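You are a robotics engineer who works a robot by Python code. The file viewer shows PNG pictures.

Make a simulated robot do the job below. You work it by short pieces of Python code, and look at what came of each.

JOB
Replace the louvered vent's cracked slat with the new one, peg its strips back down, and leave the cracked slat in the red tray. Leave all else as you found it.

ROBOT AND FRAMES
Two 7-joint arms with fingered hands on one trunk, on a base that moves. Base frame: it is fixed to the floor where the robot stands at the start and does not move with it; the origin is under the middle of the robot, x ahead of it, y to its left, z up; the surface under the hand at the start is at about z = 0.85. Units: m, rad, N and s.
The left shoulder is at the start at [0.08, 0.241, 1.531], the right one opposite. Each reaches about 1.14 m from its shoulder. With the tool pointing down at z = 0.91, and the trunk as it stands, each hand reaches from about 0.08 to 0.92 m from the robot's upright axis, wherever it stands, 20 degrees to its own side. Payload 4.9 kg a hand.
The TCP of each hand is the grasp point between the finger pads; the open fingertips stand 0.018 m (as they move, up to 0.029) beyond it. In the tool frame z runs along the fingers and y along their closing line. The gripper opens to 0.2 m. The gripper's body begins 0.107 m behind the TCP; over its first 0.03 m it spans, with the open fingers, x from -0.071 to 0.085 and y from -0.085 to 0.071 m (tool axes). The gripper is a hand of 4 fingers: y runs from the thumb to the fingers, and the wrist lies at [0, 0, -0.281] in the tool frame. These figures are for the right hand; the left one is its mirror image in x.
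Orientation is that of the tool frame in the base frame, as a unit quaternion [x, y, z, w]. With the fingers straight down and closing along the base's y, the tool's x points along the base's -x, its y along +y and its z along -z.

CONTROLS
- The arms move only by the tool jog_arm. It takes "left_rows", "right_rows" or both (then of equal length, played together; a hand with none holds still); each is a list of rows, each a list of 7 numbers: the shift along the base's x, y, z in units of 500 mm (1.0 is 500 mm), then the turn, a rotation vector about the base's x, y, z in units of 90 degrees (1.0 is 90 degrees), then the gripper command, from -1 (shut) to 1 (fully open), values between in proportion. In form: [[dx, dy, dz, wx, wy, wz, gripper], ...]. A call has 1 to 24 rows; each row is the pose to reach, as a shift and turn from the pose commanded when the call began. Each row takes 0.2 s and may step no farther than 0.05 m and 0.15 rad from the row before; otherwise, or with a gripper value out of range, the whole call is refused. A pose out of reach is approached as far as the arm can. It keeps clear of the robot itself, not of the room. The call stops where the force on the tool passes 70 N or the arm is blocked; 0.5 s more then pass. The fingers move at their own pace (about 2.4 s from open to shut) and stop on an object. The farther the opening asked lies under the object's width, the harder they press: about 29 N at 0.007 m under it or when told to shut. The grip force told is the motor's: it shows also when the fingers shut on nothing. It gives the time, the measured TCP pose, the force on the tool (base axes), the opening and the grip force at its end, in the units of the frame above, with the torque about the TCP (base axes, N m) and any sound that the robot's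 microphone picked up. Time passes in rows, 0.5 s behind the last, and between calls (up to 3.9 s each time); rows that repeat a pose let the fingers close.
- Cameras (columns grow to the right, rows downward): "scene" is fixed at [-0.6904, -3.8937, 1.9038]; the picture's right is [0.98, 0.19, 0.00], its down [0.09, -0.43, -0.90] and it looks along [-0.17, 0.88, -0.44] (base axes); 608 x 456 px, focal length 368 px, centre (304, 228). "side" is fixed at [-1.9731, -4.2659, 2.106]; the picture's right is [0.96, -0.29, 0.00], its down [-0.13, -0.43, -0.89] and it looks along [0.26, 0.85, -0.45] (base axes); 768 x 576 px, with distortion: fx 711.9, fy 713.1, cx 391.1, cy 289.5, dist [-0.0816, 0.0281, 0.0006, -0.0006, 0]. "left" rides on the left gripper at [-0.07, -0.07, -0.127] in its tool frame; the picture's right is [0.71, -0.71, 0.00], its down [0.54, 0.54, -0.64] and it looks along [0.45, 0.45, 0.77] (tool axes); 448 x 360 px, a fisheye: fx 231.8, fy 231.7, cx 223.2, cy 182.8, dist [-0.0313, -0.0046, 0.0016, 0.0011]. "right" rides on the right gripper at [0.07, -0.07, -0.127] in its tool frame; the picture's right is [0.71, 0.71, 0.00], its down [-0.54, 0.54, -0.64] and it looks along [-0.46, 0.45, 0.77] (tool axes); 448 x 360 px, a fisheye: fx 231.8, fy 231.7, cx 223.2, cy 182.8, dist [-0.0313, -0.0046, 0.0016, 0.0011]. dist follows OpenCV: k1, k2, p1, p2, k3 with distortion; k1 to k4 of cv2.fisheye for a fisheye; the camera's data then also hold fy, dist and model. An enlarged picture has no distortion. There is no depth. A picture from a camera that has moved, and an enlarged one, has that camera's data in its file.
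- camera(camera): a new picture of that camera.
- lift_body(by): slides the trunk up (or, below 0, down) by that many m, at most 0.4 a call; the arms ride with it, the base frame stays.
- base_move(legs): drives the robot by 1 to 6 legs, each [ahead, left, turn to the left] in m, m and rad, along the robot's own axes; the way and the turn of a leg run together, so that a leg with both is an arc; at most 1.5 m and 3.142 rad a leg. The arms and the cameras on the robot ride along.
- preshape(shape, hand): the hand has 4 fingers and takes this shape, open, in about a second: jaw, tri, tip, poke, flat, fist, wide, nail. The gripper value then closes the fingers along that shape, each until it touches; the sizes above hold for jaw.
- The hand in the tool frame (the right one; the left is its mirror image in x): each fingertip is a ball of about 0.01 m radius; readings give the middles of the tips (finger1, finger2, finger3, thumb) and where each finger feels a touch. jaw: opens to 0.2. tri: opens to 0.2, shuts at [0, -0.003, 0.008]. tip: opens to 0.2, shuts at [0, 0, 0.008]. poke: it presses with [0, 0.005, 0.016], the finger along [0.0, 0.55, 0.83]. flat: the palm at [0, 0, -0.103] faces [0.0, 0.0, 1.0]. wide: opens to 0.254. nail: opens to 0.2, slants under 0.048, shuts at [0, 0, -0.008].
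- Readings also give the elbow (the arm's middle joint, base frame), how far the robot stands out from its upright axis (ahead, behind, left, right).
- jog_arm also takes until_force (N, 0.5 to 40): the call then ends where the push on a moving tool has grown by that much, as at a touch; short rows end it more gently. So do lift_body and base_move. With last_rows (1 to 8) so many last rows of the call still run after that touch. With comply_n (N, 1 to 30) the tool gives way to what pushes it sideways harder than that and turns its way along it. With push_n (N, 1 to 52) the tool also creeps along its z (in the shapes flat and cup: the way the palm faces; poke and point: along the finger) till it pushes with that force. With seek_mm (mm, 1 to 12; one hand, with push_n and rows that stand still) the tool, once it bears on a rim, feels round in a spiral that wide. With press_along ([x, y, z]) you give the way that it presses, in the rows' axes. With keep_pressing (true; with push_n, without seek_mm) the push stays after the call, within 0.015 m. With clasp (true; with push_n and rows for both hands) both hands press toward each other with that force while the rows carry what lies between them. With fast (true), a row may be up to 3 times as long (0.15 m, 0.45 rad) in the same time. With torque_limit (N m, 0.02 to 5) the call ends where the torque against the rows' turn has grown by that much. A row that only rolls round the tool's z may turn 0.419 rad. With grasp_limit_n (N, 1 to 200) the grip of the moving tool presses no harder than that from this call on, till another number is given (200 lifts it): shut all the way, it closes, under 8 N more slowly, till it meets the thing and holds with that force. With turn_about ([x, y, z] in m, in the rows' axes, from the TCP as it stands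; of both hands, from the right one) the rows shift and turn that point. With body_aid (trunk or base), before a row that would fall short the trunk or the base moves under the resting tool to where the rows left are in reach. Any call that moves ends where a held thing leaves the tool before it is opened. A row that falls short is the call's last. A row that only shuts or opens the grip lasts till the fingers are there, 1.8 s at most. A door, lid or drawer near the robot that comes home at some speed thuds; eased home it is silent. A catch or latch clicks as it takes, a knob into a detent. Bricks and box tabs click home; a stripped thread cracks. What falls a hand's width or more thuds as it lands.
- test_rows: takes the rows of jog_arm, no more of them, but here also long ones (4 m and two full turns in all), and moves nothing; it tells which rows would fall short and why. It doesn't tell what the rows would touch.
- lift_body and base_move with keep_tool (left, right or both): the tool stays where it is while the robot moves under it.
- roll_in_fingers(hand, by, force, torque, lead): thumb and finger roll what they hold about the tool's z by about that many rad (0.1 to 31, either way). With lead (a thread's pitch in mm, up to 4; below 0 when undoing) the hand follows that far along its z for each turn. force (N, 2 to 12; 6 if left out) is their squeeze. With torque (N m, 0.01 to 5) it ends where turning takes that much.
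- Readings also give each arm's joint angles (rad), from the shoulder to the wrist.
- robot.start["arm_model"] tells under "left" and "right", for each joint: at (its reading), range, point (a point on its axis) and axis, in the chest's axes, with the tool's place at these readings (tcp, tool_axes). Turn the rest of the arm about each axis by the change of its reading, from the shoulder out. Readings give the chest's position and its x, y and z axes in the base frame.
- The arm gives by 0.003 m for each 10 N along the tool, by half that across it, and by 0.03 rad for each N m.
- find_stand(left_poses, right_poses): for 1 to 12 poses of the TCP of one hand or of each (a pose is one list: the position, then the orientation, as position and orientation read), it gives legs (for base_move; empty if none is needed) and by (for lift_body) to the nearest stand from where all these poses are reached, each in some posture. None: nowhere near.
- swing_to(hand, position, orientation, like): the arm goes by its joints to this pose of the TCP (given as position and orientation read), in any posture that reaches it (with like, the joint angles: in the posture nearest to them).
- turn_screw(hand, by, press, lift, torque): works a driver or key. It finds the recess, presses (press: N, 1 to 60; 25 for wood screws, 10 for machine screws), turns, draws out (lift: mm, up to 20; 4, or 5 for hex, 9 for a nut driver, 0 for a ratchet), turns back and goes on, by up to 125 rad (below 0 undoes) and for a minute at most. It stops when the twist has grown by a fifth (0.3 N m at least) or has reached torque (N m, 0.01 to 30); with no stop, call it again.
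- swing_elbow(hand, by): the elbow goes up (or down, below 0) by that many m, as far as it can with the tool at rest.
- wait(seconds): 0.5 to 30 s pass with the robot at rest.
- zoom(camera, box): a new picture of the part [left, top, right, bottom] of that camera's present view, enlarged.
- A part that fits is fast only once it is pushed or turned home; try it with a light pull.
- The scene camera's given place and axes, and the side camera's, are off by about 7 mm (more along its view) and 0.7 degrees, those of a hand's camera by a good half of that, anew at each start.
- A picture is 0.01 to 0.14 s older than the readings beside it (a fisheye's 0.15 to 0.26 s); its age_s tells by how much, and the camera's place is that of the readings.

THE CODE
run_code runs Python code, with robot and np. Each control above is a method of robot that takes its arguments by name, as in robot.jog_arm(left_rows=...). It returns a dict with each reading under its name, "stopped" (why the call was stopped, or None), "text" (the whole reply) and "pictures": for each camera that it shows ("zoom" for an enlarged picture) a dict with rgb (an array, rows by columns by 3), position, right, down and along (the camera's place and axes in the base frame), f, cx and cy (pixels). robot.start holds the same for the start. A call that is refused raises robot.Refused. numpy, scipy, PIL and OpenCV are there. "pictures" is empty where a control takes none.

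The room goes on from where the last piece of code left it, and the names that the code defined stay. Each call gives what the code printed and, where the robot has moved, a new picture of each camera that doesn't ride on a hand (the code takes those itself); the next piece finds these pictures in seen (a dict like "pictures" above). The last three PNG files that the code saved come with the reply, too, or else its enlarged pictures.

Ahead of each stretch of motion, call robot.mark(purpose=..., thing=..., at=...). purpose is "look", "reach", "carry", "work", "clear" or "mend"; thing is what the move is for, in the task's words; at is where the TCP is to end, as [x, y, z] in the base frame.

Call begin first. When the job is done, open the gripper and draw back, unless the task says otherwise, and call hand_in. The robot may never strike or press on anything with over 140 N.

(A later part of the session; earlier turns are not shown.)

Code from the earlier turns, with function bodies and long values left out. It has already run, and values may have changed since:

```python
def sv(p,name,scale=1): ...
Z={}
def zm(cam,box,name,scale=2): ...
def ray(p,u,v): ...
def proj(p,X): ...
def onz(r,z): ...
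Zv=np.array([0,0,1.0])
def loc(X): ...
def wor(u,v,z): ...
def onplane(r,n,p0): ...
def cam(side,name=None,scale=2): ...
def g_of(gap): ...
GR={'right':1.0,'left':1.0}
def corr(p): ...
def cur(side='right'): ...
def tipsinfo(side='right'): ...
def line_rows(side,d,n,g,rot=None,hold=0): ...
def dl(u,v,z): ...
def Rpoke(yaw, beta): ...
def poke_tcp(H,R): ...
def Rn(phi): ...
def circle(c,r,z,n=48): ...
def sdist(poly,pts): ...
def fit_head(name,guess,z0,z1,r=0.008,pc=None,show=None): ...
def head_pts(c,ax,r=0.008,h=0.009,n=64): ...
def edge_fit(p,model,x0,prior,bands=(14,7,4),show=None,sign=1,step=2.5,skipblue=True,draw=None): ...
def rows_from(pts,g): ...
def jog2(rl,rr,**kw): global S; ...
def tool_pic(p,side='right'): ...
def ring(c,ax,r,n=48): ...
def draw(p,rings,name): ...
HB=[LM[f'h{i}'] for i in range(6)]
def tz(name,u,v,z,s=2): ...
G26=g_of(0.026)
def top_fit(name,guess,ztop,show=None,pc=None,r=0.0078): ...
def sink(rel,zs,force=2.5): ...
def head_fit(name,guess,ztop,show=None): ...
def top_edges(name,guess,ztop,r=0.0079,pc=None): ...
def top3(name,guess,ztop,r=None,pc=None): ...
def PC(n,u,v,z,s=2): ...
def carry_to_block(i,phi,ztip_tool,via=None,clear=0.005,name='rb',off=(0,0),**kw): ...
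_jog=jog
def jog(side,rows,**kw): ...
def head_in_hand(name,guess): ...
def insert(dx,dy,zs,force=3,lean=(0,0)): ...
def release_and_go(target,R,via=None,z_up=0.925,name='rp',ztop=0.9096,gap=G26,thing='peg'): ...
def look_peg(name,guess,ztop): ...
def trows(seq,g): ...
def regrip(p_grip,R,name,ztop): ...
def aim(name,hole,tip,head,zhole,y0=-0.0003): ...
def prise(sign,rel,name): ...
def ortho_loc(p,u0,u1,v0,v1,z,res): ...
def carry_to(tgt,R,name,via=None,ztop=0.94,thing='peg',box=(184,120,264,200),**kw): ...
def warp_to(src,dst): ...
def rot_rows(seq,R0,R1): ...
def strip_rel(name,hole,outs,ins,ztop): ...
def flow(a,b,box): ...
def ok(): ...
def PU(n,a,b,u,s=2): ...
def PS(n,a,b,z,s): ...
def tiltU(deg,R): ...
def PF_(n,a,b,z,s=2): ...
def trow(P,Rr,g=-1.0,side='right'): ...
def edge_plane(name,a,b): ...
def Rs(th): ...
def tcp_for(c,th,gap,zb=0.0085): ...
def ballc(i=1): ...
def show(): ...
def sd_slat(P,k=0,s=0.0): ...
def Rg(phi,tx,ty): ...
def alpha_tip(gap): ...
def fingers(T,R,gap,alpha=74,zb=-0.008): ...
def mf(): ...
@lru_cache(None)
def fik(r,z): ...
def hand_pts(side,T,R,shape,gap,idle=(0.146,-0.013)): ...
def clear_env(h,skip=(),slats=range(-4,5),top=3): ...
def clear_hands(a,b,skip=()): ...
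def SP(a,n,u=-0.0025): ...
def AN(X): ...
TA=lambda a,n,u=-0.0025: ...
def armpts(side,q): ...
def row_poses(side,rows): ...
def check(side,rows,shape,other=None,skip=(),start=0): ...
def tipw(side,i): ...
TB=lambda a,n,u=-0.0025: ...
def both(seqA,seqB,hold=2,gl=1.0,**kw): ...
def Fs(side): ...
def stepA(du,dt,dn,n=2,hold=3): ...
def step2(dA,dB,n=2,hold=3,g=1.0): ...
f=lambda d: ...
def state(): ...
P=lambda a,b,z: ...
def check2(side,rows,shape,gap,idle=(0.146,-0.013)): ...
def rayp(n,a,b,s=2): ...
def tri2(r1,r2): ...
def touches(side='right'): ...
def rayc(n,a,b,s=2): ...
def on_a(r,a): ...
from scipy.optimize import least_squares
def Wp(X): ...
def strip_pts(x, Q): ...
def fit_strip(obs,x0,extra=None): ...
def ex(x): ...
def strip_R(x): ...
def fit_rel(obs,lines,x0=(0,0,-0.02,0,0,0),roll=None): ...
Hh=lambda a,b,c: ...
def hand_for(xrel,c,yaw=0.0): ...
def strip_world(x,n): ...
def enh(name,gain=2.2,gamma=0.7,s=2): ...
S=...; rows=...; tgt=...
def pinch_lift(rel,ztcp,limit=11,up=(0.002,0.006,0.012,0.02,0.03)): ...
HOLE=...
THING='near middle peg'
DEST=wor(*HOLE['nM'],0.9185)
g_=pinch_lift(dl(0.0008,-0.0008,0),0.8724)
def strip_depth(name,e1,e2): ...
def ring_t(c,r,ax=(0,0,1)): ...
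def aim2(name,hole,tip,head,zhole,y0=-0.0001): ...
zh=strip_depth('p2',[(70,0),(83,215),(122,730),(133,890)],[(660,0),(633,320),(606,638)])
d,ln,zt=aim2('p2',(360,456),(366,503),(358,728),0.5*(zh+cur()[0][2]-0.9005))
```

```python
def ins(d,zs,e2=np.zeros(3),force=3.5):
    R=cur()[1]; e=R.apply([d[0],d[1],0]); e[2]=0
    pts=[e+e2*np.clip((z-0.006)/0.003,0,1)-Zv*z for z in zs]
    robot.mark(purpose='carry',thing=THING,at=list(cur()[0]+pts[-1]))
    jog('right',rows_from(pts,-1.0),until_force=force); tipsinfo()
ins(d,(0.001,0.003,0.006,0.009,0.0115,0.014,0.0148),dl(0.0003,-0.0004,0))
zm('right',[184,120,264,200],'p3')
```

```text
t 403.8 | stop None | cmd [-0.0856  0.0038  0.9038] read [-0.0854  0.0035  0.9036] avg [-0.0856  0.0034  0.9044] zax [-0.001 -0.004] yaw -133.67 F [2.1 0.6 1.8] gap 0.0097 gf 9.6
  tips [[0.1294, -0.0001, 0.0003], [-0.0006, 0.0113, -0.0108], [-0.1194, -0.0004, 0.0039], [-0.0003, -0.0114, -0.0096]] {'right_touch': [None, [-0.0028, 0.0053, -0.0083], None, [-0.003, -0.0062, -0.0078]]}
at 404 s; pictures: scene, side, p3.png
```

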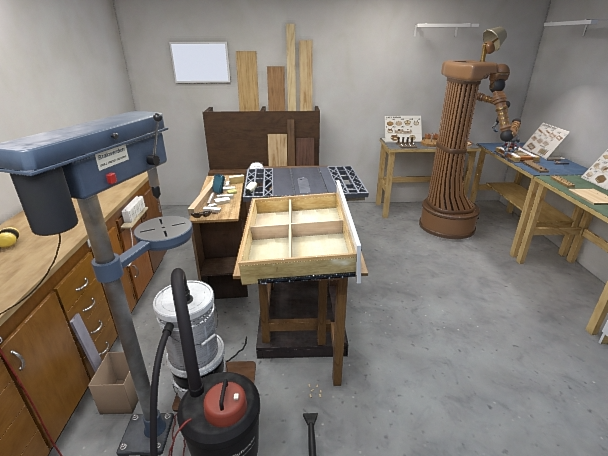

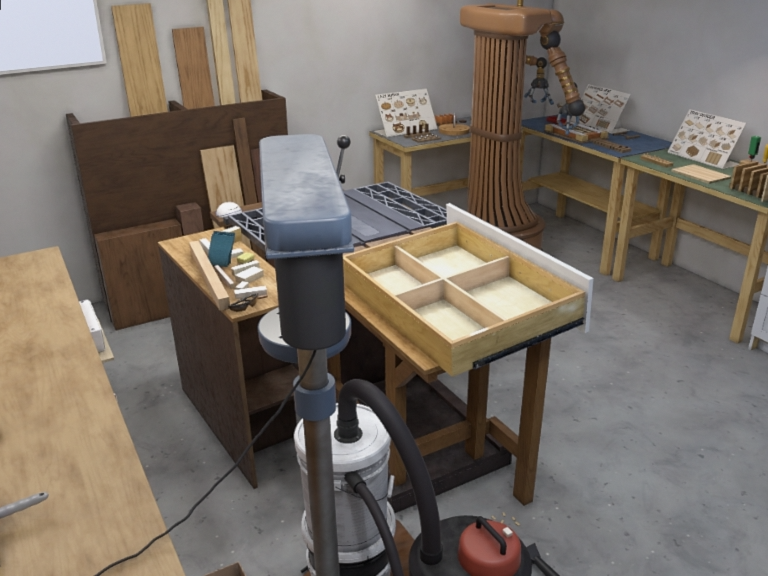

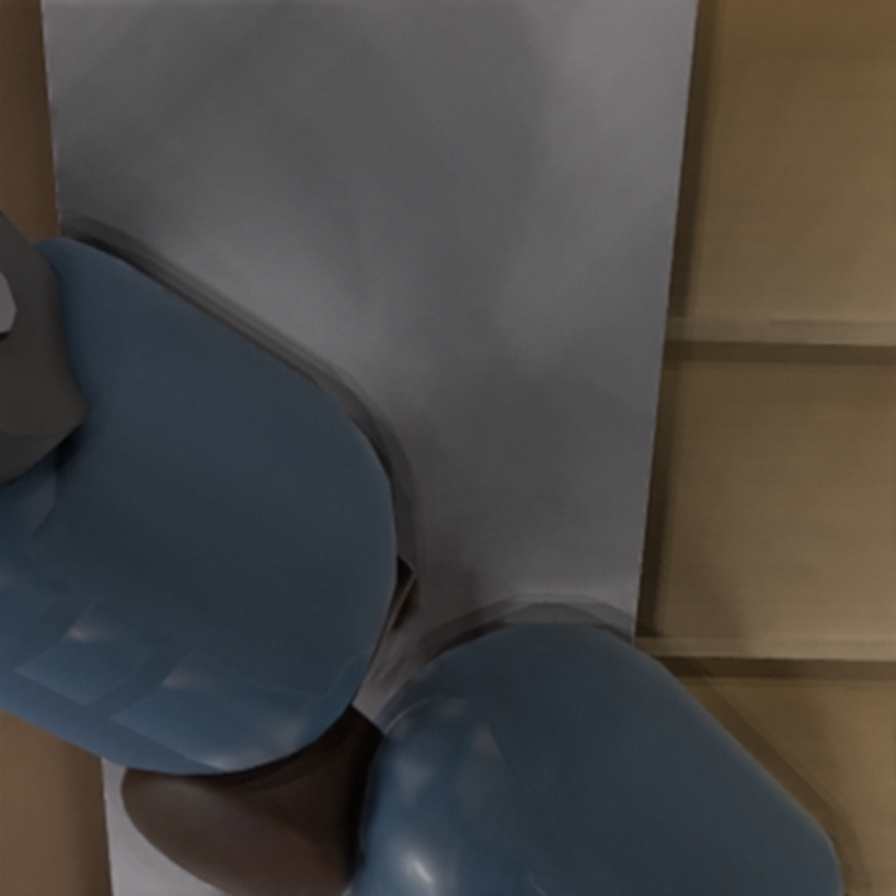

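```python
zm('right',[180,150,260,230],'p3b'); enh('p3b',1.7); zm('side',[566,128,578,137],'s11',1)
a=robot.zoom(camera='scene',box=[503,146,519,158])['pictures']['zoom']; Z['c11']=a; sv(a,'c11.png',1.3)
r=robot.wait(seconds=0.5) if False else None
print(S['text'])
```

```text
t: 403.8
left_position: [0.6152, 0.4774, 0.9999]
left_orientation: [0.625, 0.781, 0.0, 0.0]
left_ft_force: [-0.1, 0.2, 0.1]
left_ft_torque: [0.02, 0.01, 0.0]
left_finger_gap: 0.0473
left_finger_force: 0.0
left_shape: nail
left_fingertips: [[-0.1454, -0.0003, -0.0129], [-0.0004, 0.0322, -0.0077], [0.1456, 0.0, -0.0127], [0.0003, -0.0328, -0.0087]]
left_joint angles: [1.157, 1.229, -1.937, 2.016, 1.096, -1.408, 0.908]
left_elbow: [0.2727, 0.704, 1.3649]
right_position: [0.61, 0.0252, 0.9036]
right_orientation: [0.869, 0.495, -0.001, 0.002]
right_ft_force: [1.9, 1.1, 1.8]
right_ft_torque: [-0.01, -0.02, 0.01]
right_finger_gap: 0.0097
right_finger_force: 9.6
right_shape: nail
right_fingertips: [[0.1294, -0.0001, 0.0003], [-0.0006, 0.0113, -0.0108], [-0.1194, -0.0004, 0.0039], [-0.0003, -0.0114, -0.0096]]
right_touch: [-, [-0.0028, 0.0053, -0.0083], -, [-0.003, -0.0062, -0.0078]]
right_joint angles: [1.403, 0.553, -2.135, 2.115, 0.466, -1.777, 1.717]
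right_elbow: [0.4332, -0.3485, 1.1423]
right joints allow a turn about the tool's z of: [1.571, -5.76]
trunk travel left (down, up): [-0.55, 0.29]
robot x, y, heading: [0.1646, 0.0429, 0.275]
stands out: [0.646, 0.3, 0.691, 0.536]
chest position: [0.1715, 0.0443, 1.5313]
chest axes: [[0.9622, 0.2723, -0.0031], [-0.2723, 0.9622, -0.0009], [0.0028, 0.0017, 1.0]]
at 404 s; pictures: p3b.png, s11.png, c11.png
```

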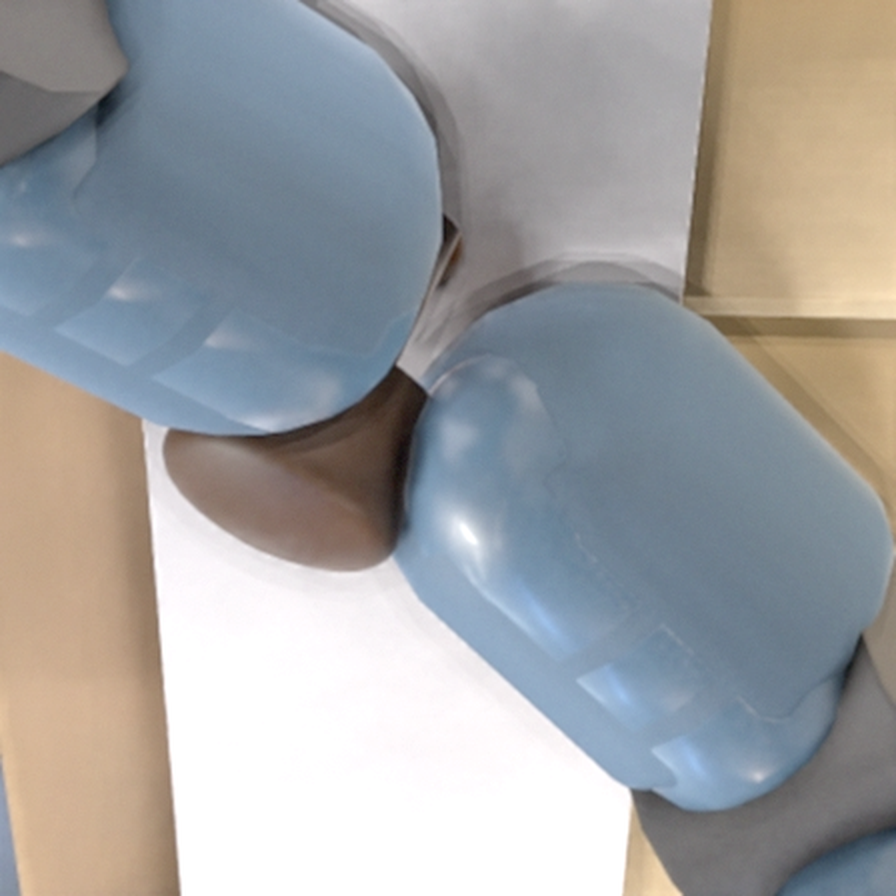

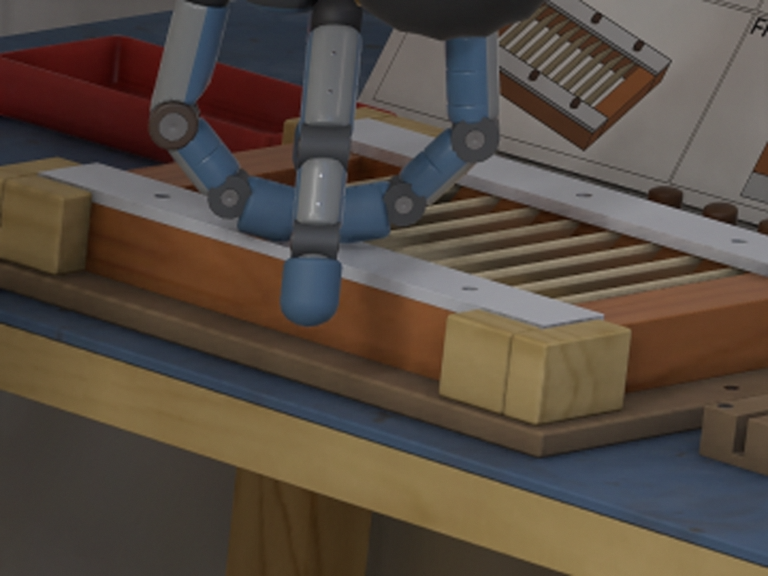

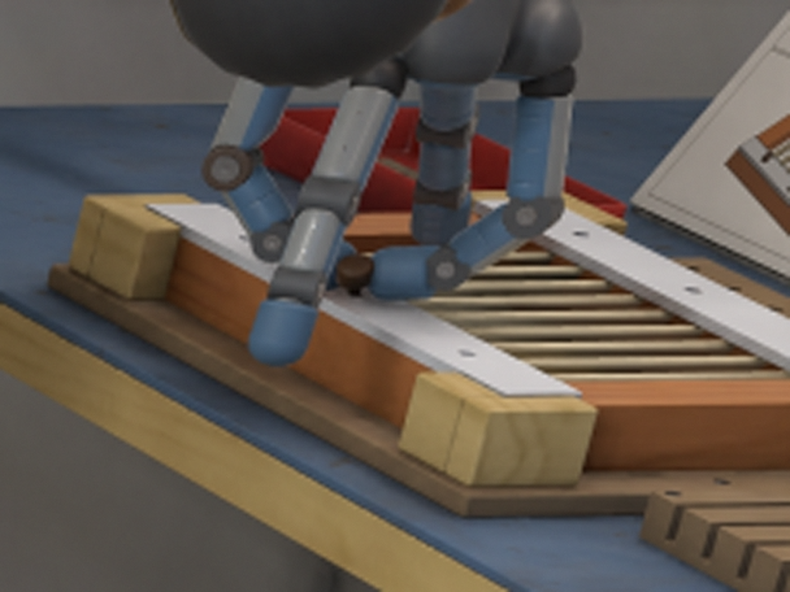

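```python
pt=tool_pic(Z['p3b'])
topP=np.array([(166,437),(163,460),(185,505),(230,540),(290,565),(350,571),(385,562),(300,478),(350,508)],float)
botP=np.array([(399,367),(413,380),(427,397)],float)
def ringpx(c,r,ax):
    ax=np.array(ax,float); ax/=np.linalg.norm(ax); e1=np.cross(ax,[0,1,0]); e1/=np.linalg.norm(e1); e2=np.cross(ax,e1); t=np.linspace(0,2*np.pi,720)
    return proj(pt,np.array(c)+r*(np.cos(t)[:,None]*e1+np.sin(t)[:,None]*e2))*2+0.5
def res(x,y0):
    c=np.array([x[0],y0,x[1]]); ax=np.array([x[2],x[3],1.0]); ax/=np.linalg.norm(ax)
    A=ringpx(c,0.0077,ax); B=ringpx(c+ax*0.0078,0.0077,ax)
    return np.r_[[np.linalg.norm(A-q,axis=1).min()*(1 if i<7 else 0.3) for i,q in enumerate(topP)],[np.linalg.norm(B-q,axis=1).min() for q in botP]]
for y0 in (-0.001,0,0.001):
    o=least_squares(res,[-0.009,-0.012,0.45,0],args=(y0,),x_scale=[0.001,0.001,0.05,0.05],diff_step=1e-2)
    x=o.x; c=np.array([x[0],y0,x[1]]); ax=np.array([x[2],x[3],1.0]); ax/=np.linalg.norm(ax)
    print(y0,(c*1e3).round(1),np.degrees(np.arctan(x[2:])).round(1),'tip',((c+ax*0.0238)*1e3).round(1),o.fun.round(1))
    if y0==0: cc,aa=c,ax
zh=strip_depth('p3',[(43,0),(60,215),(103,765),(112,890)],[(697,0),(668,320),(636,630)]); print('strip z',zh)
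print('hole right edge',tz('p3b',462,250,zh))
draw(pt,[ring_t(cc,0.0077,aa),ring_t(cc+aa*0.0078,0.0077,aa),ring_t(cc+aa*0.0238,0.003,aa),ring_t([-0.0005,0,zh],0.0038)],'p3f.png')
a=robot.zoom(camera='scene',box=[507,149,515,155])['pictures']['zoom']; Z['c12']=a; sv(a,'c12.png',1.3)
```

```text
-0.001 [-10.7  -1.  -13.2] [24.7  3.7] tip [-0.8  0.4  8.4] [2.4 1.1 1.9 2.1 1.  1.4 0.8 9.4 8.1 3.2 2.6 1.9]
0 [-11.9   0.  -11.5] [23.4  4.1] tip [-2.4  1.6 10.3] [ 4.7  1.2  2.1  1.5  0.6  0.6  2.3 10.4  8.8  3.7  3.4  3. ]
0.001 [-13.1   1.   -9.7] [22.2  4.7] tip [-4.1  2.8 12.3] [ 6.4  3.3  2.7  1.3  0.6  0.3  4.2 11.2  9.4  4.5  4.4  4.5]
strip z 0.004328983904862766
hole right edge [0.0013 0.0028 0.0043]
at 404 s; pictures: p3f.png, c12.png
```

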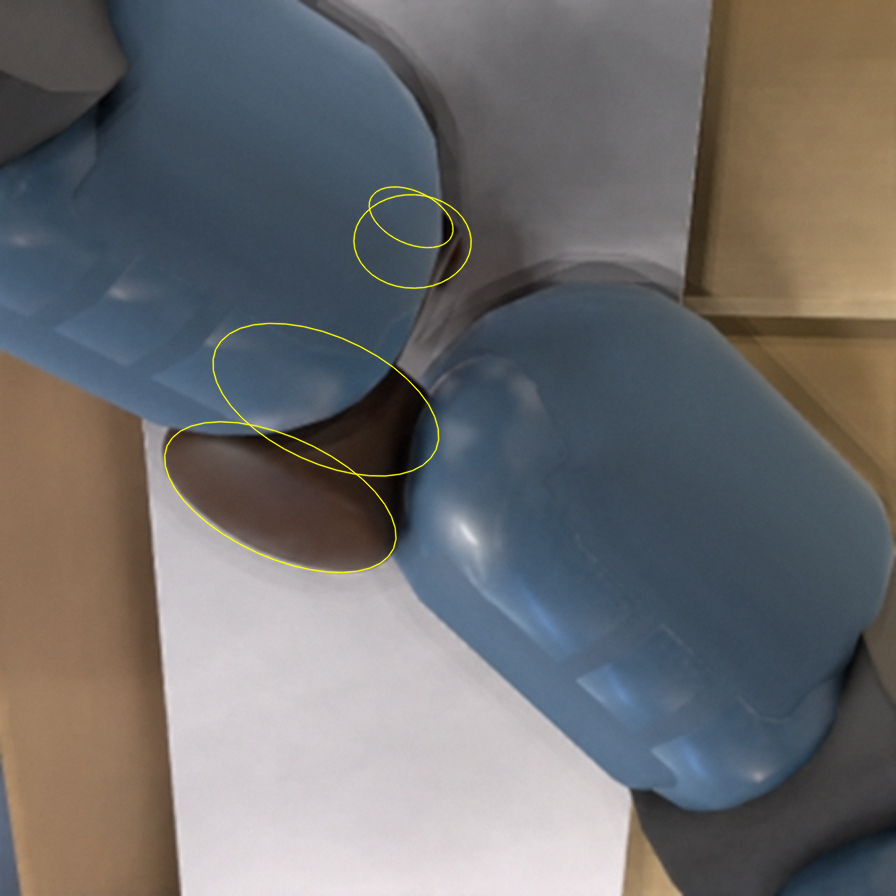

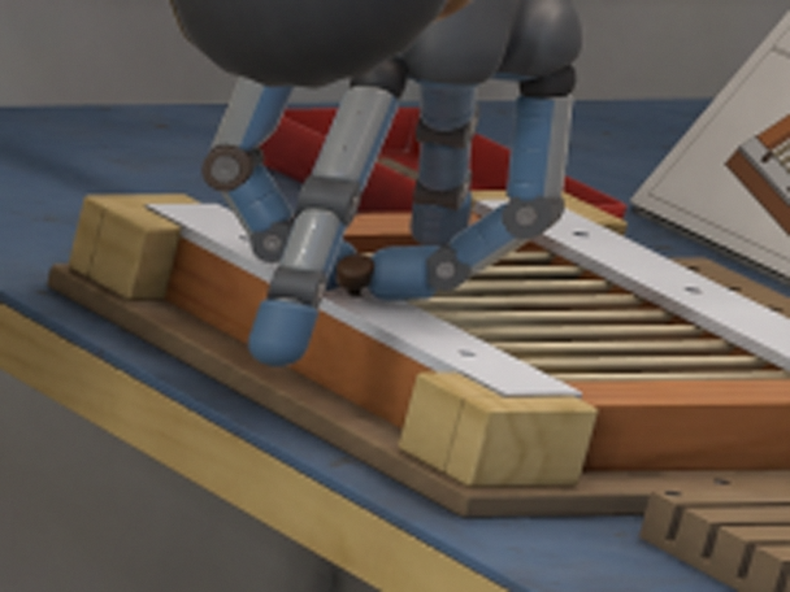

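```python
a=cam('right','R12')
def zoom_at(X,name,half=12,side='right',gain=1.8):
    p=robot.camera(camera=side)['pictures'][side]
    uv=proj(corr(p) if side=='right' else p,np.array([X]))[0]; x0,y0=int(round(uv[0]))-half,int(round(uv[1]))-half
    x0=int(np.clip(x0,0,448-2*half)); y0=int(np.clip(y0,0,360-2*half))
    zm(side,[x0,y0,x0+2*half,y0+2*half],name); enh(name,gain); return uv
print(zoom_at(wor(*HOLE['nL'],0.9005),'hL')); print(loc(Z['hL']['position']))
print(zoom_at(wor(*HOLE['fL'],0.9005),'hFL'))
```

```text
[221.4361  22.948 ]
[-0.0884  0.1029  1.0317]
[435.1331  77.9813]
at 404 s; pictures: R12.png, hL.png, hFL.png
```

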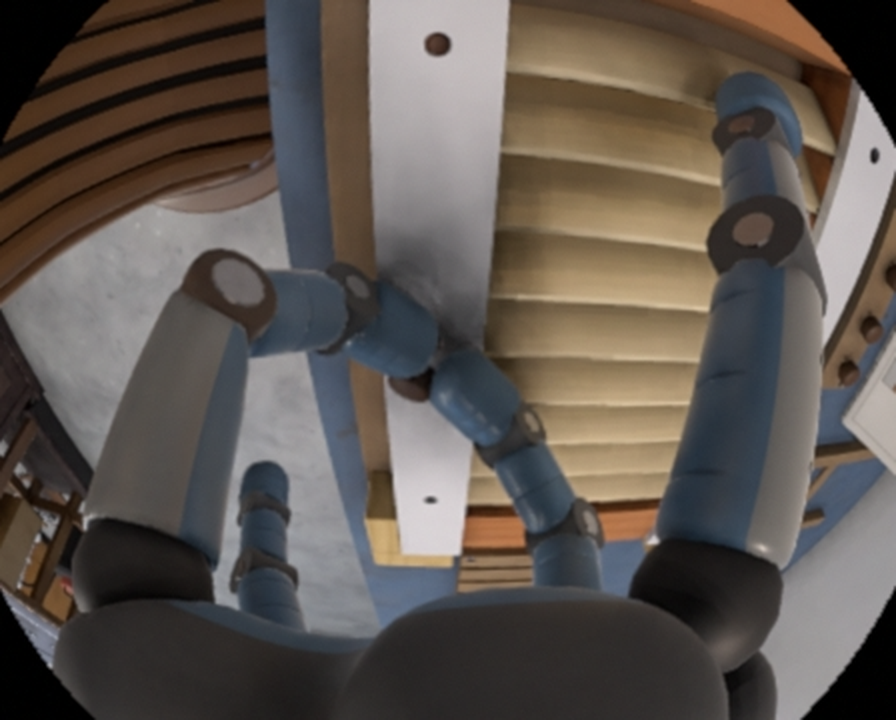

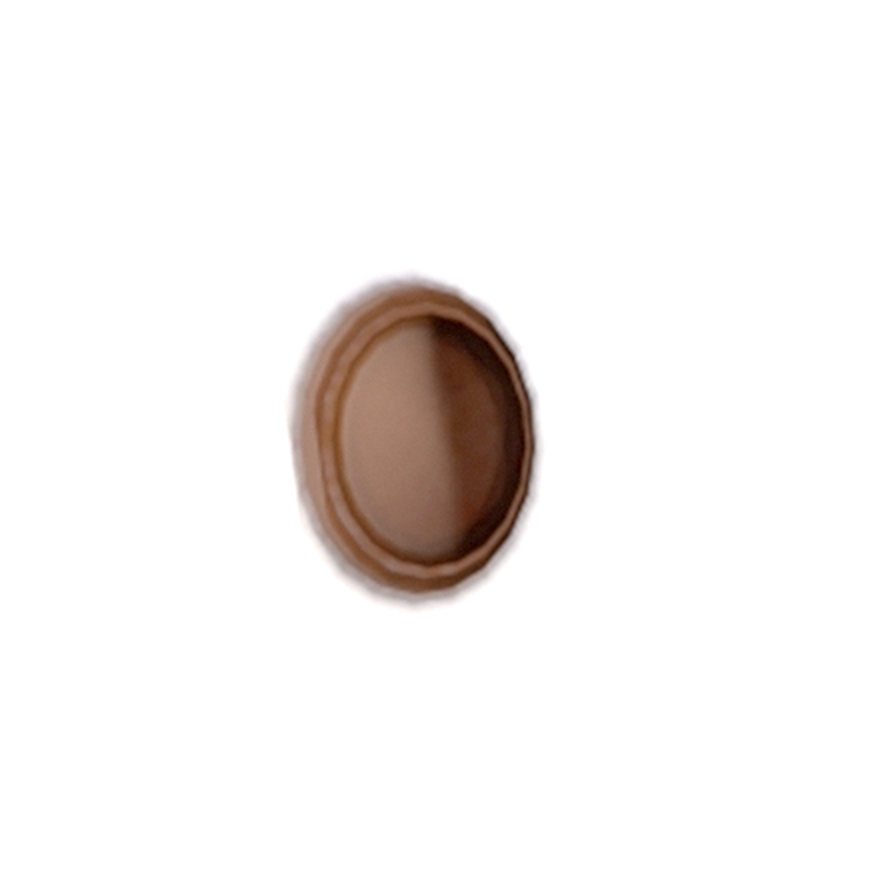

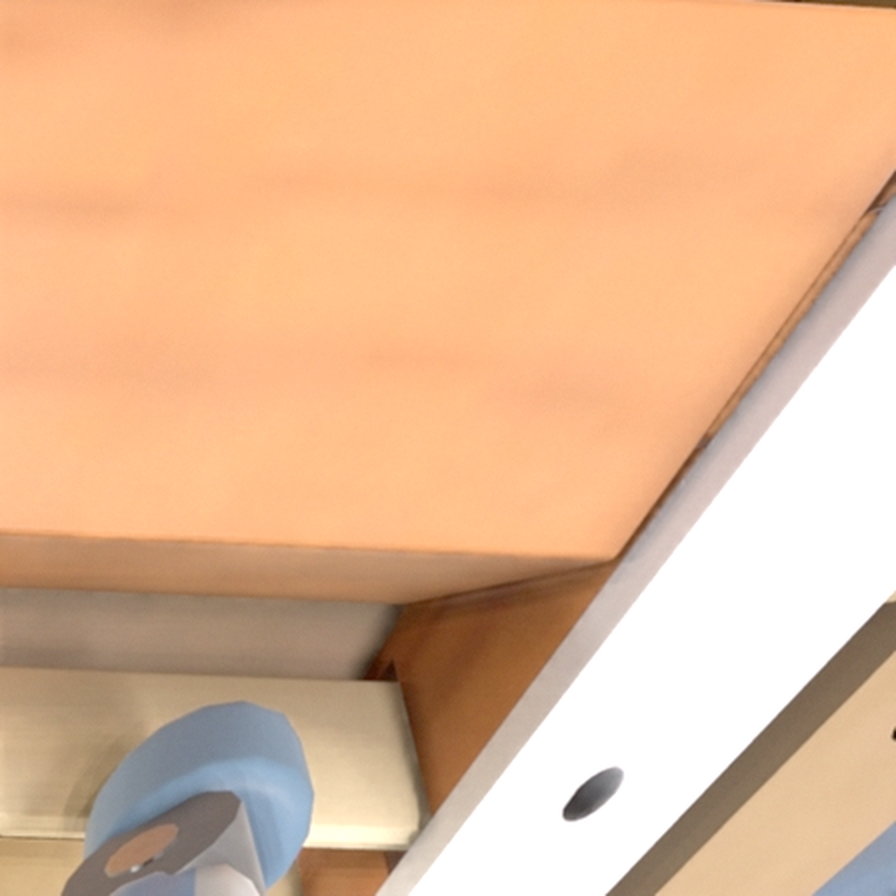

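```python
p,R=cur(); ex=R.apply([1,0,0]); ex[2]=0
robot.mark(purpose='mend',thing='near middle peg',at=list(p-ex*0.006+Zv*0.001))
rows=rows_from([np.zeros(3)]*2,g_of(0.009))+rows_from([np.zeros(3)],g_of(0.016))+rows_from([np.zeros(3)],G26)+rows_from([-ex*0.003+Zv*0.0005,-ex*0.006+Zv*0.001,-ex*0.006+Zv*0.001,-ex*0.006+Zv*0.001],G26)
jog('right',rows); tipsinfo()
zm('right',[184,130,264,210],'p4'); enh('p4',1.5)
a=robot.zoom(camera='scene',box=[507,149,515,155])['pictures']['zoom']; Z['c13']=a; sv(a,'c13.png',1.3); zoom_at(wor(*HOLE['nL'],0.9005),'hL',gain=1.3)
```

```text
t 406.0 | stop None | cmd [-0.0897 -0.0005  0.9048] read [-0.0888  0.0001  0.9039] avg [-0.0894 -0.0002  0.9046] zax [ 0.001 -0.004] yaw -133.67 F [ 0.1 -0.3  0.5] gap 0.0259 gf 0.1
  tips [[0.1441, -0.0004, -0.0119], [0.0008, 0.0224, -0.0085], [-0.1459, -0.0004, -0.0135], [0.0002, -0.0215, -0.0078]] {'left_mean force': [0.12, 0.53, 0.07], 'right_mean force': [0.3, -0.51, -0.35]}
at 406 s; pictures: scene, side, p4.png, c13.png, hL.png
```

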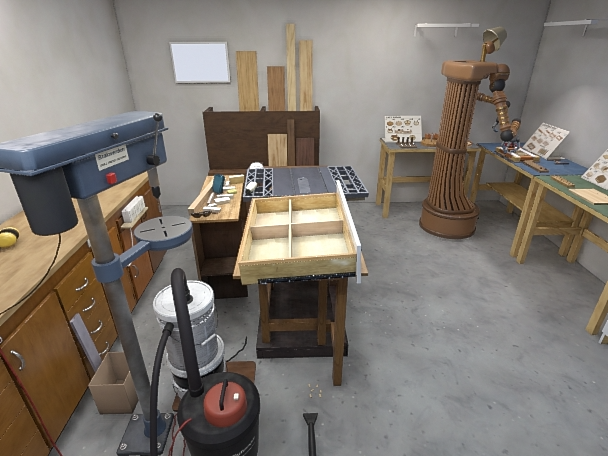

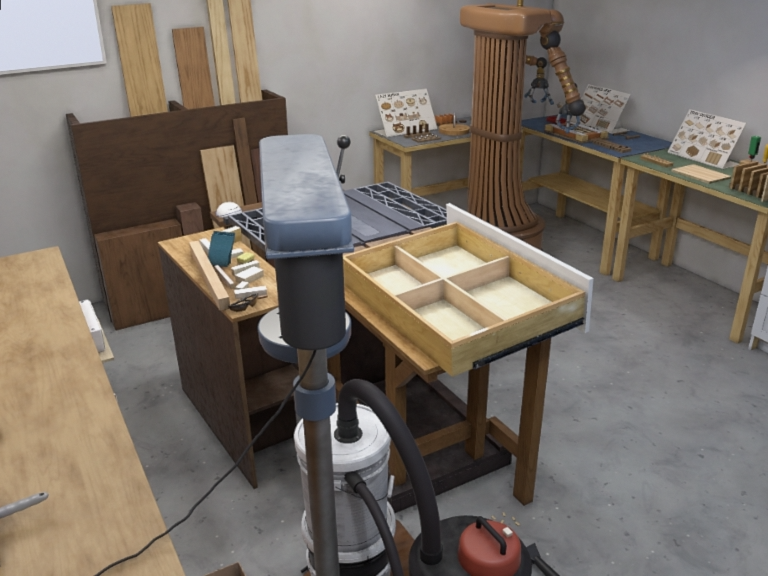

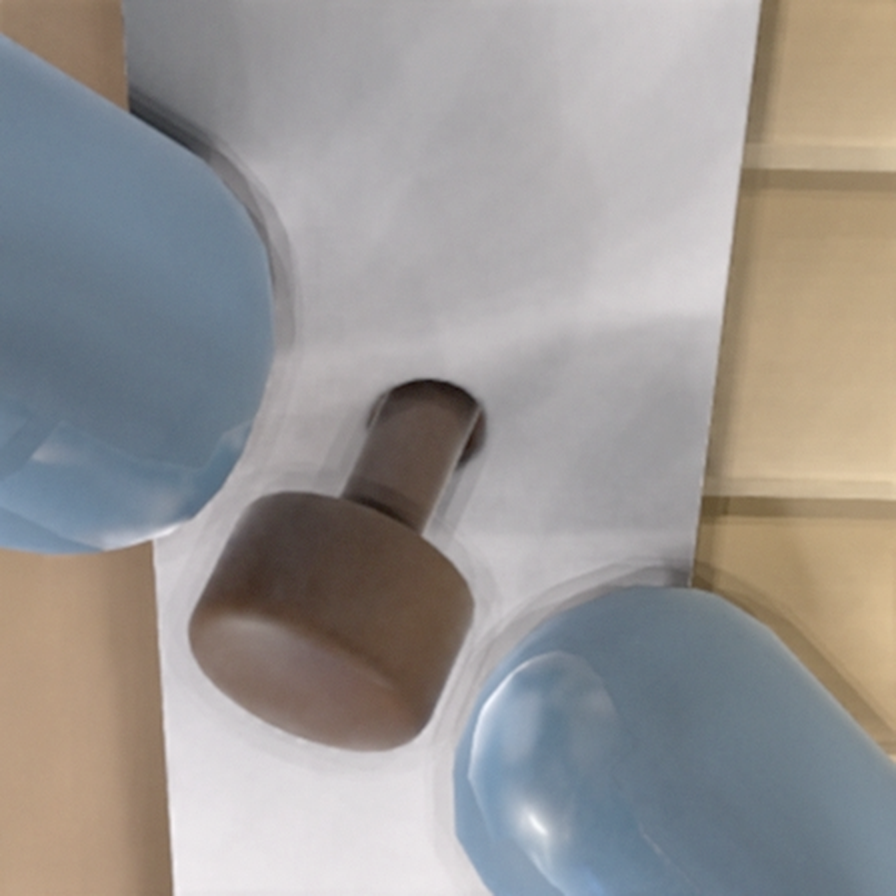

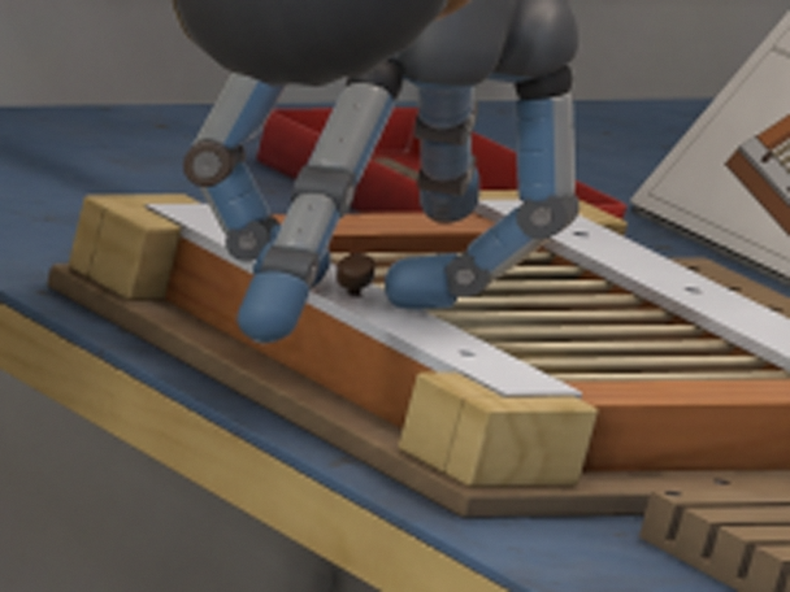

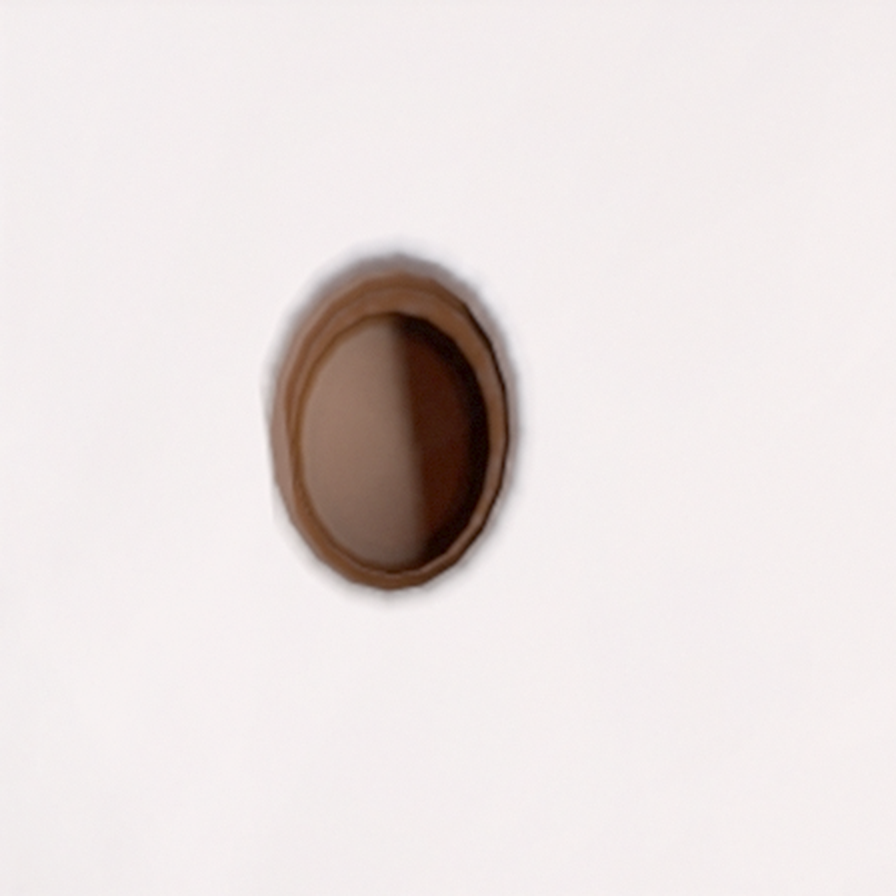

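```python
def cyl_ring(pt,c,r,ax,n=720):
    ax=np.array(ax,float); ax/=np.linalg.norm(ax); e1=np.cross(ax,[0,1,0]); e1/=np.linalg.norm(e1); e2=np.cross(ax,e1); t=np.linspace(0,2*np.pi,n)
    return proj(pt,np.array(c)+r*(np.cos(t)[:,None]*e1+np.sin(t)[:,None]*e2))*2+0.5
def fit_lean(name,topP,botP,shP,holeP,zh,x0):
    pt=tool_pic(Z[name]); ho=np.array([tz(name,a,b,zh) for a,b in holeP])
    hc=least_squares(lambda c:(np.linalg.norm(ho[:,:2]-c,axis=1)-0.0038)*1e3,ho[:,:2].mean(0),x_scale=1e-3).x
    def res(x):
        c=x[:3]; ax=np.array([x[3],x[4],1.0]); ax/=np.linalg.norm(ax)
        A=cyl_ring(pt,c+ax*0.0007,0.0078,ax); B=cyl_ring(pt,c+ax*0.0085,0.0078,ax)
        r=[np.linalg.norm(A-q,axis=1).min() for q in topP]+[np.linalg.norm(B-q,axis=1).min() for q in botP]
        for q in shP:
            o,dd=ray(pt,(q[0]+0.5)/2-0.5,(q[1]+0.5)/2-0.5); nn=np.cross(dd,ax); nn/=np.linalg.norm(nn); r.append((abs((c-o)@nn)-0.003)*14000)
        m=c+ax*(zh-c[2])/ax[2]; r.append(max(0,np.linalg.norm(m[:2]-hc)-0.0007)*14000)
        return np.array(r)
    o=least_squares(res,x0,x_scale=[1e-3]*3+[0.05]*2,diff_step=None,method='lm',jac='2-point') if False else least_squares(lambda y:res(y*np.array([1e-3]*3+[0.05]*2)),np.array(x0)/np.array([1e-3]*3+[0.05]*2),diff_step=0.02)
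    x=o.x*np.array([1e-3]*3+[0.05]*2); c=x[:3]; ax=np.array([x[3],x[4],1.0]); ax/=np.linalg.norm(ax)
    print('top',(c*1e3).round(1),'lean',np.degrees(np.arctan(x[3:])).round(1),'mid',((c+ax*0.0045)*1e3).round(1),'at strip',((c+ax*(zh-c[2])/ax[2])*1e3).round(1),'tip',((c+ax*0.025)*1e3).round(1),'hole',(hc*1e3).round(1),round(zh*1e3,1),o.fun.round(1))
    draw(pt,[ring_t(c+ax*0.0007,0.0078,ax),ring_t(c+ax*0.0085,0.0078,ax),ring_t(c+ax*0.025,0.003,ax),ring_t([hc[0],hc[1],zh],0.0038)],name+'.png'); return c,ax,hc
zh=strip_depth('p4',[(123,0),(128,90),(153,545),(172,890)],[(763,0),(728,290),(692,580)])
c_,ax_,hc_=fit_lean('p4',[(190,625),(197,665),(230,701),(290,735),(350,750),(395,748),(418,733)],[(257,502),(290,492),(340,497),(420,535),(460,570),(473,600)],[(342,497),(375,415),(423,530),(474,418)],[(368,425),(390,388),(428,378),(470,392),(487,425),(470,458)],zh,[-0.005,0.001,-0.012,0.42,0.05])
```

```text
top [ -4.5  -0.9 -14.1] lean [24.9  3.4] mid [ -2.6  -0.6 -10. ] at strip [4.  0.2 4.2] tip [6.1 0.5 8.6] hole [4.9 0.2] 4.2 [ 1.4  2.   2.7  2.   0.6  0.2  3.3  0.3  0.7  0.5  1.   1.8  1.2 -4.5 -0.2 -2.6 -1.3  2.4]
at 406 s; pictures: p4.png
```

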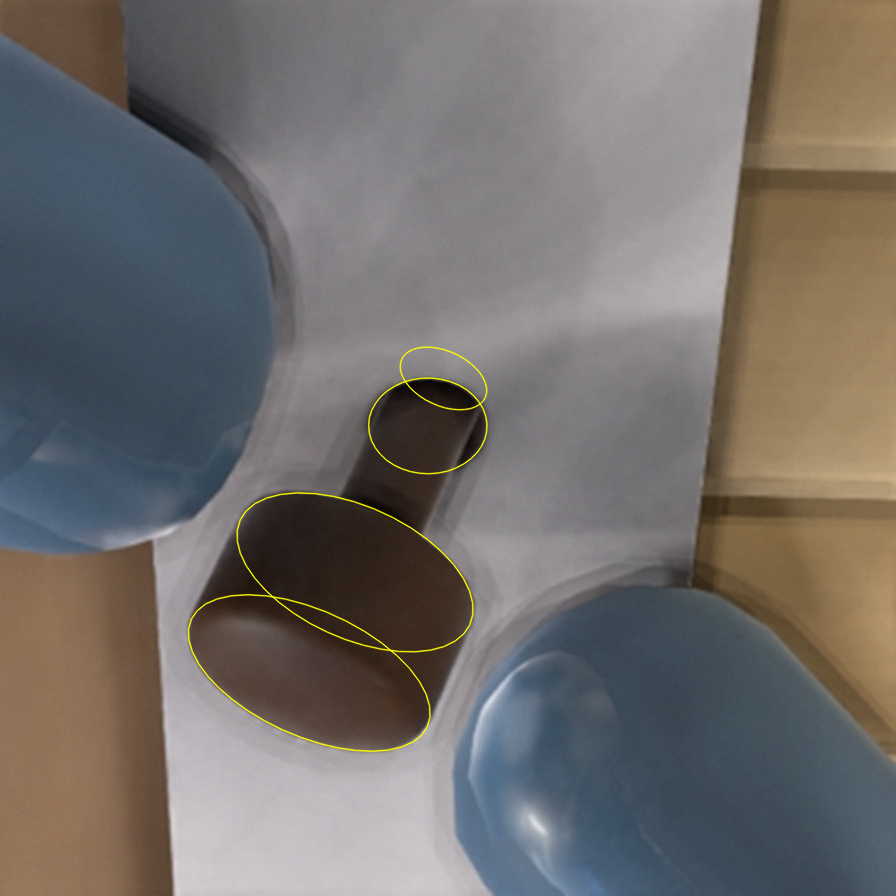

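```python
p,R=cur(); T=lambda x,y,z:R.apply([x,y,0])*[1,1,0]+Zv*z
G8=g_of(0.008)
robot.mark(purpose='mend',thing='near middle peg',at=list(p+T(-0.0066,0.0004,0.0003)))
rows=rows_from([T(-0.007,-0.0003,0.0012),T(-0.014,-0.0005,0.0022),T(-0.0175,-0.0005,0.0025)],G26)+rows_from([T(-0.0175,-0.0005,0.0025)]*2,G8)
rows+=rows_from([T(x,y,z) for x,y,z in ((-0.0155,-0.0005,0.0025),(-0.0135,-0.0003,0.0025),(-0.012,-0.0001,0.0023),(-0.0105,0.0001,0.002),(-0.0092,0.0003,0.0015),(-0.0082,0.0004,0.001),(-0.0073,0.0004,0.0006),(-0.0066,0.0004,0.0003),(-0.0066,0.0004,0.0003),(-0.0066,0.0004,0.0003))],G8)
jog('right',rows,grasp_limit_n=5); tipsinfo()
zm('right',[190,115,270,195],'p5'); enh('p5',1.5)
```

```text
t 410.2 | stop None | cmd [-0.0939 -0.0054  0.905 ] read [-0.0934 -0.0052  0.9049] avg [-0.0943 -0.0053  0.9054] zax [-0.001 -0.004] yaw -133.67 F [0.1 0.7 0.7] gap 0.0087 gf 0.1
  tips [[0.1469, 0.0, -0.0125], [0.0001, 0.0137, -0.0077], [-0.1431, 0.0007, -0.0109], [-0.0002, -0.0133, -0.0077]] {'left_mean force': [0.1, -0.41, 0.1], 'right_mean force': [0.31, 0.27, 0.05]}
at 410 s; pictures: scene, side, p5.png
```

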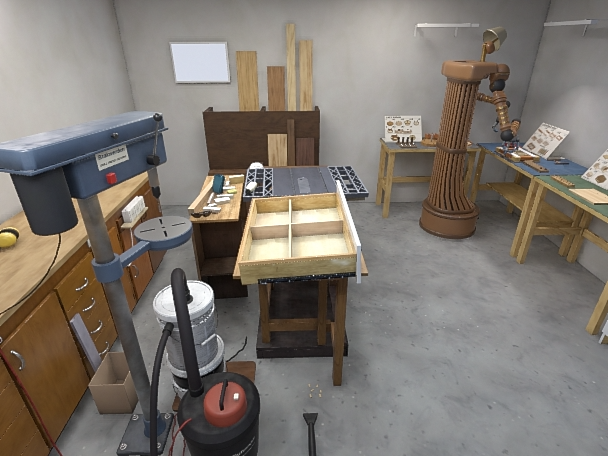

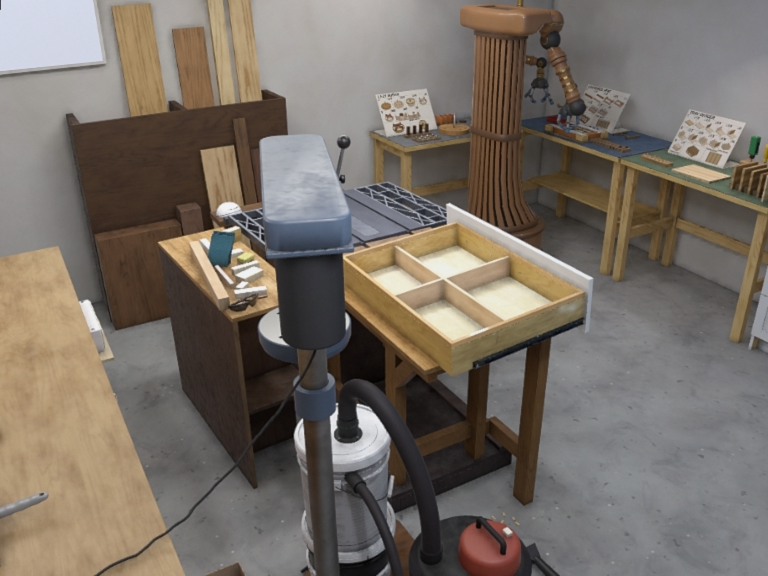

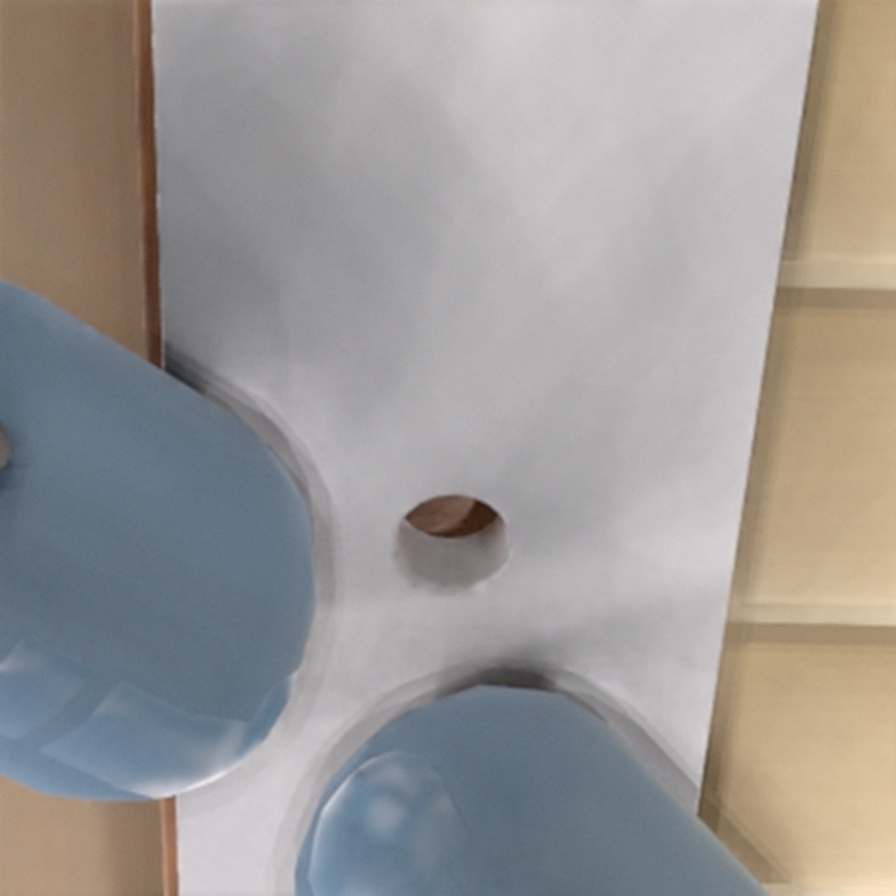

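```python
print(S['text'][:200]); print({k:v for k,v in S.items() if 'sound' in k}); print([l for l in S['text'].splitlines() if 'sound' in l or 'heard' in l])
cam('right','R14'); cam('left','L14'); zm('side',[540,100,640,175],'s14',1.3)
```

```text
t: 410.2
left_position: [0.6153, 0.4773, 0.9999]
left_orientation: [0.625, 0.781, 0.0, 0.0]
left_ft_force: [0.2, -0.1, -0.3]
left_mean force: [0.1, -0.41, 0.1]
left_ft_torque: [0.01, -0.02, 0.01]
left
{}
[]
at 410 s; pictures: R14.png, L14.png, s14.png
```

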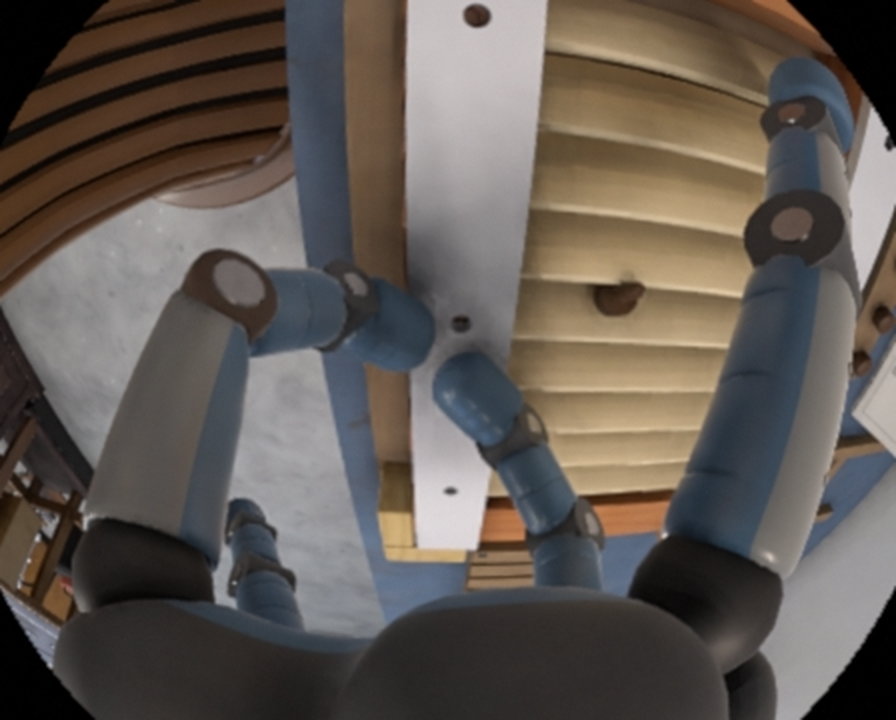

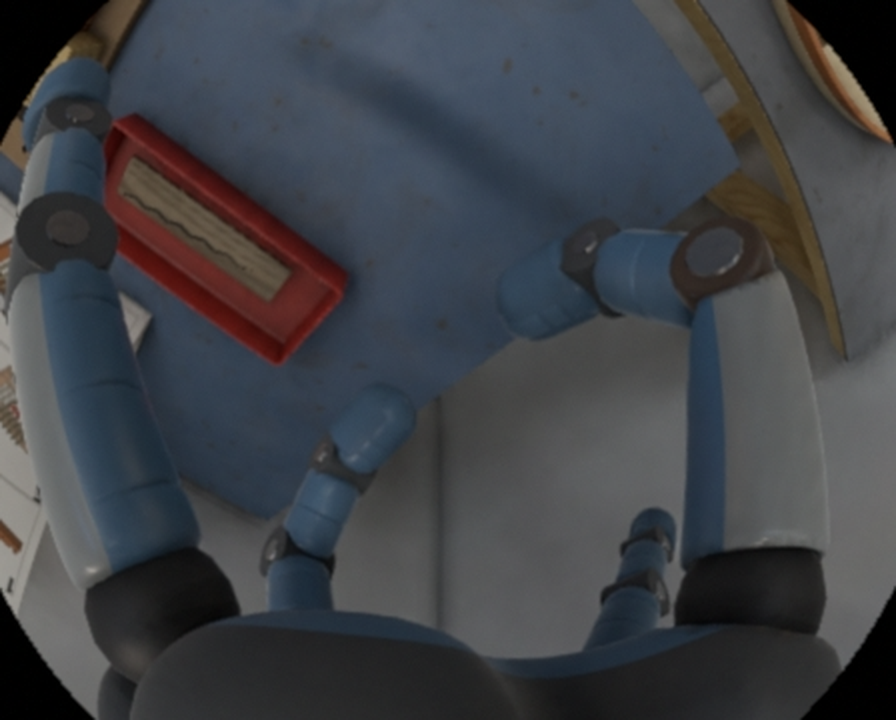

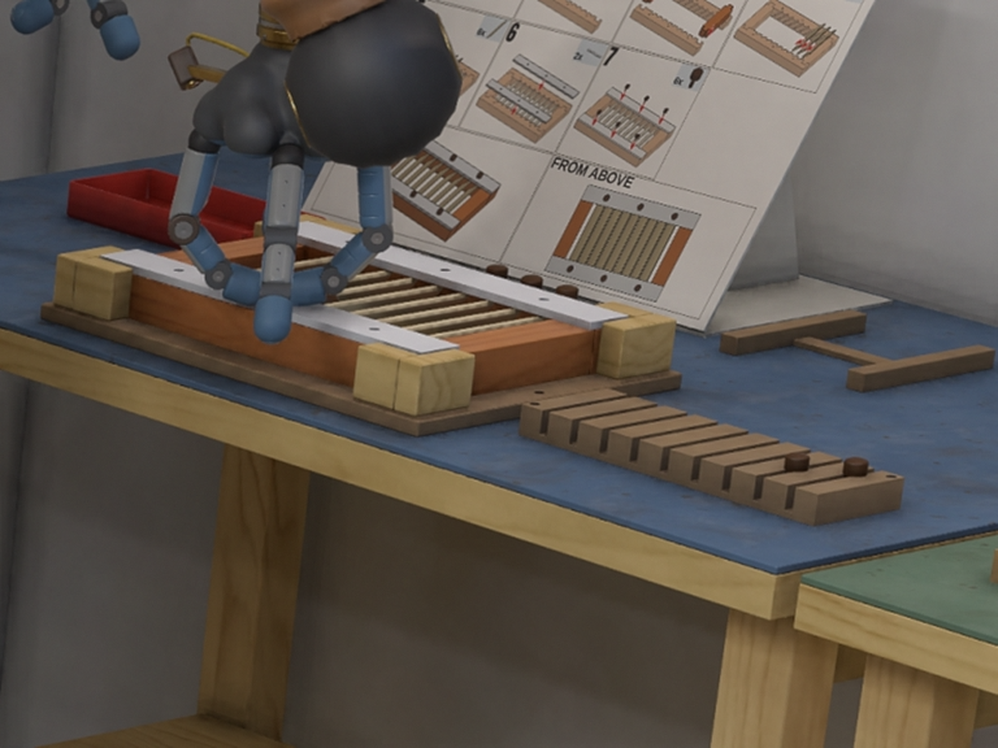

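```python
zm('right',[285,125,335,175],'q1'); enh('q1',1.4)
a=robot.zoom(camera='scene',box=[510,147,526,159])['pictures']['zoom']; Z['c15']=a; sv(a,'c15.png',1.3)
zm('side',[568,122,584,134],'s15',1.2)
print(loc(Z['q1']['position']))
```

```text
[-0.0975  0.0943  1.0324]
at 410 s; pictures: q1.png, c15.png, s15.png
```

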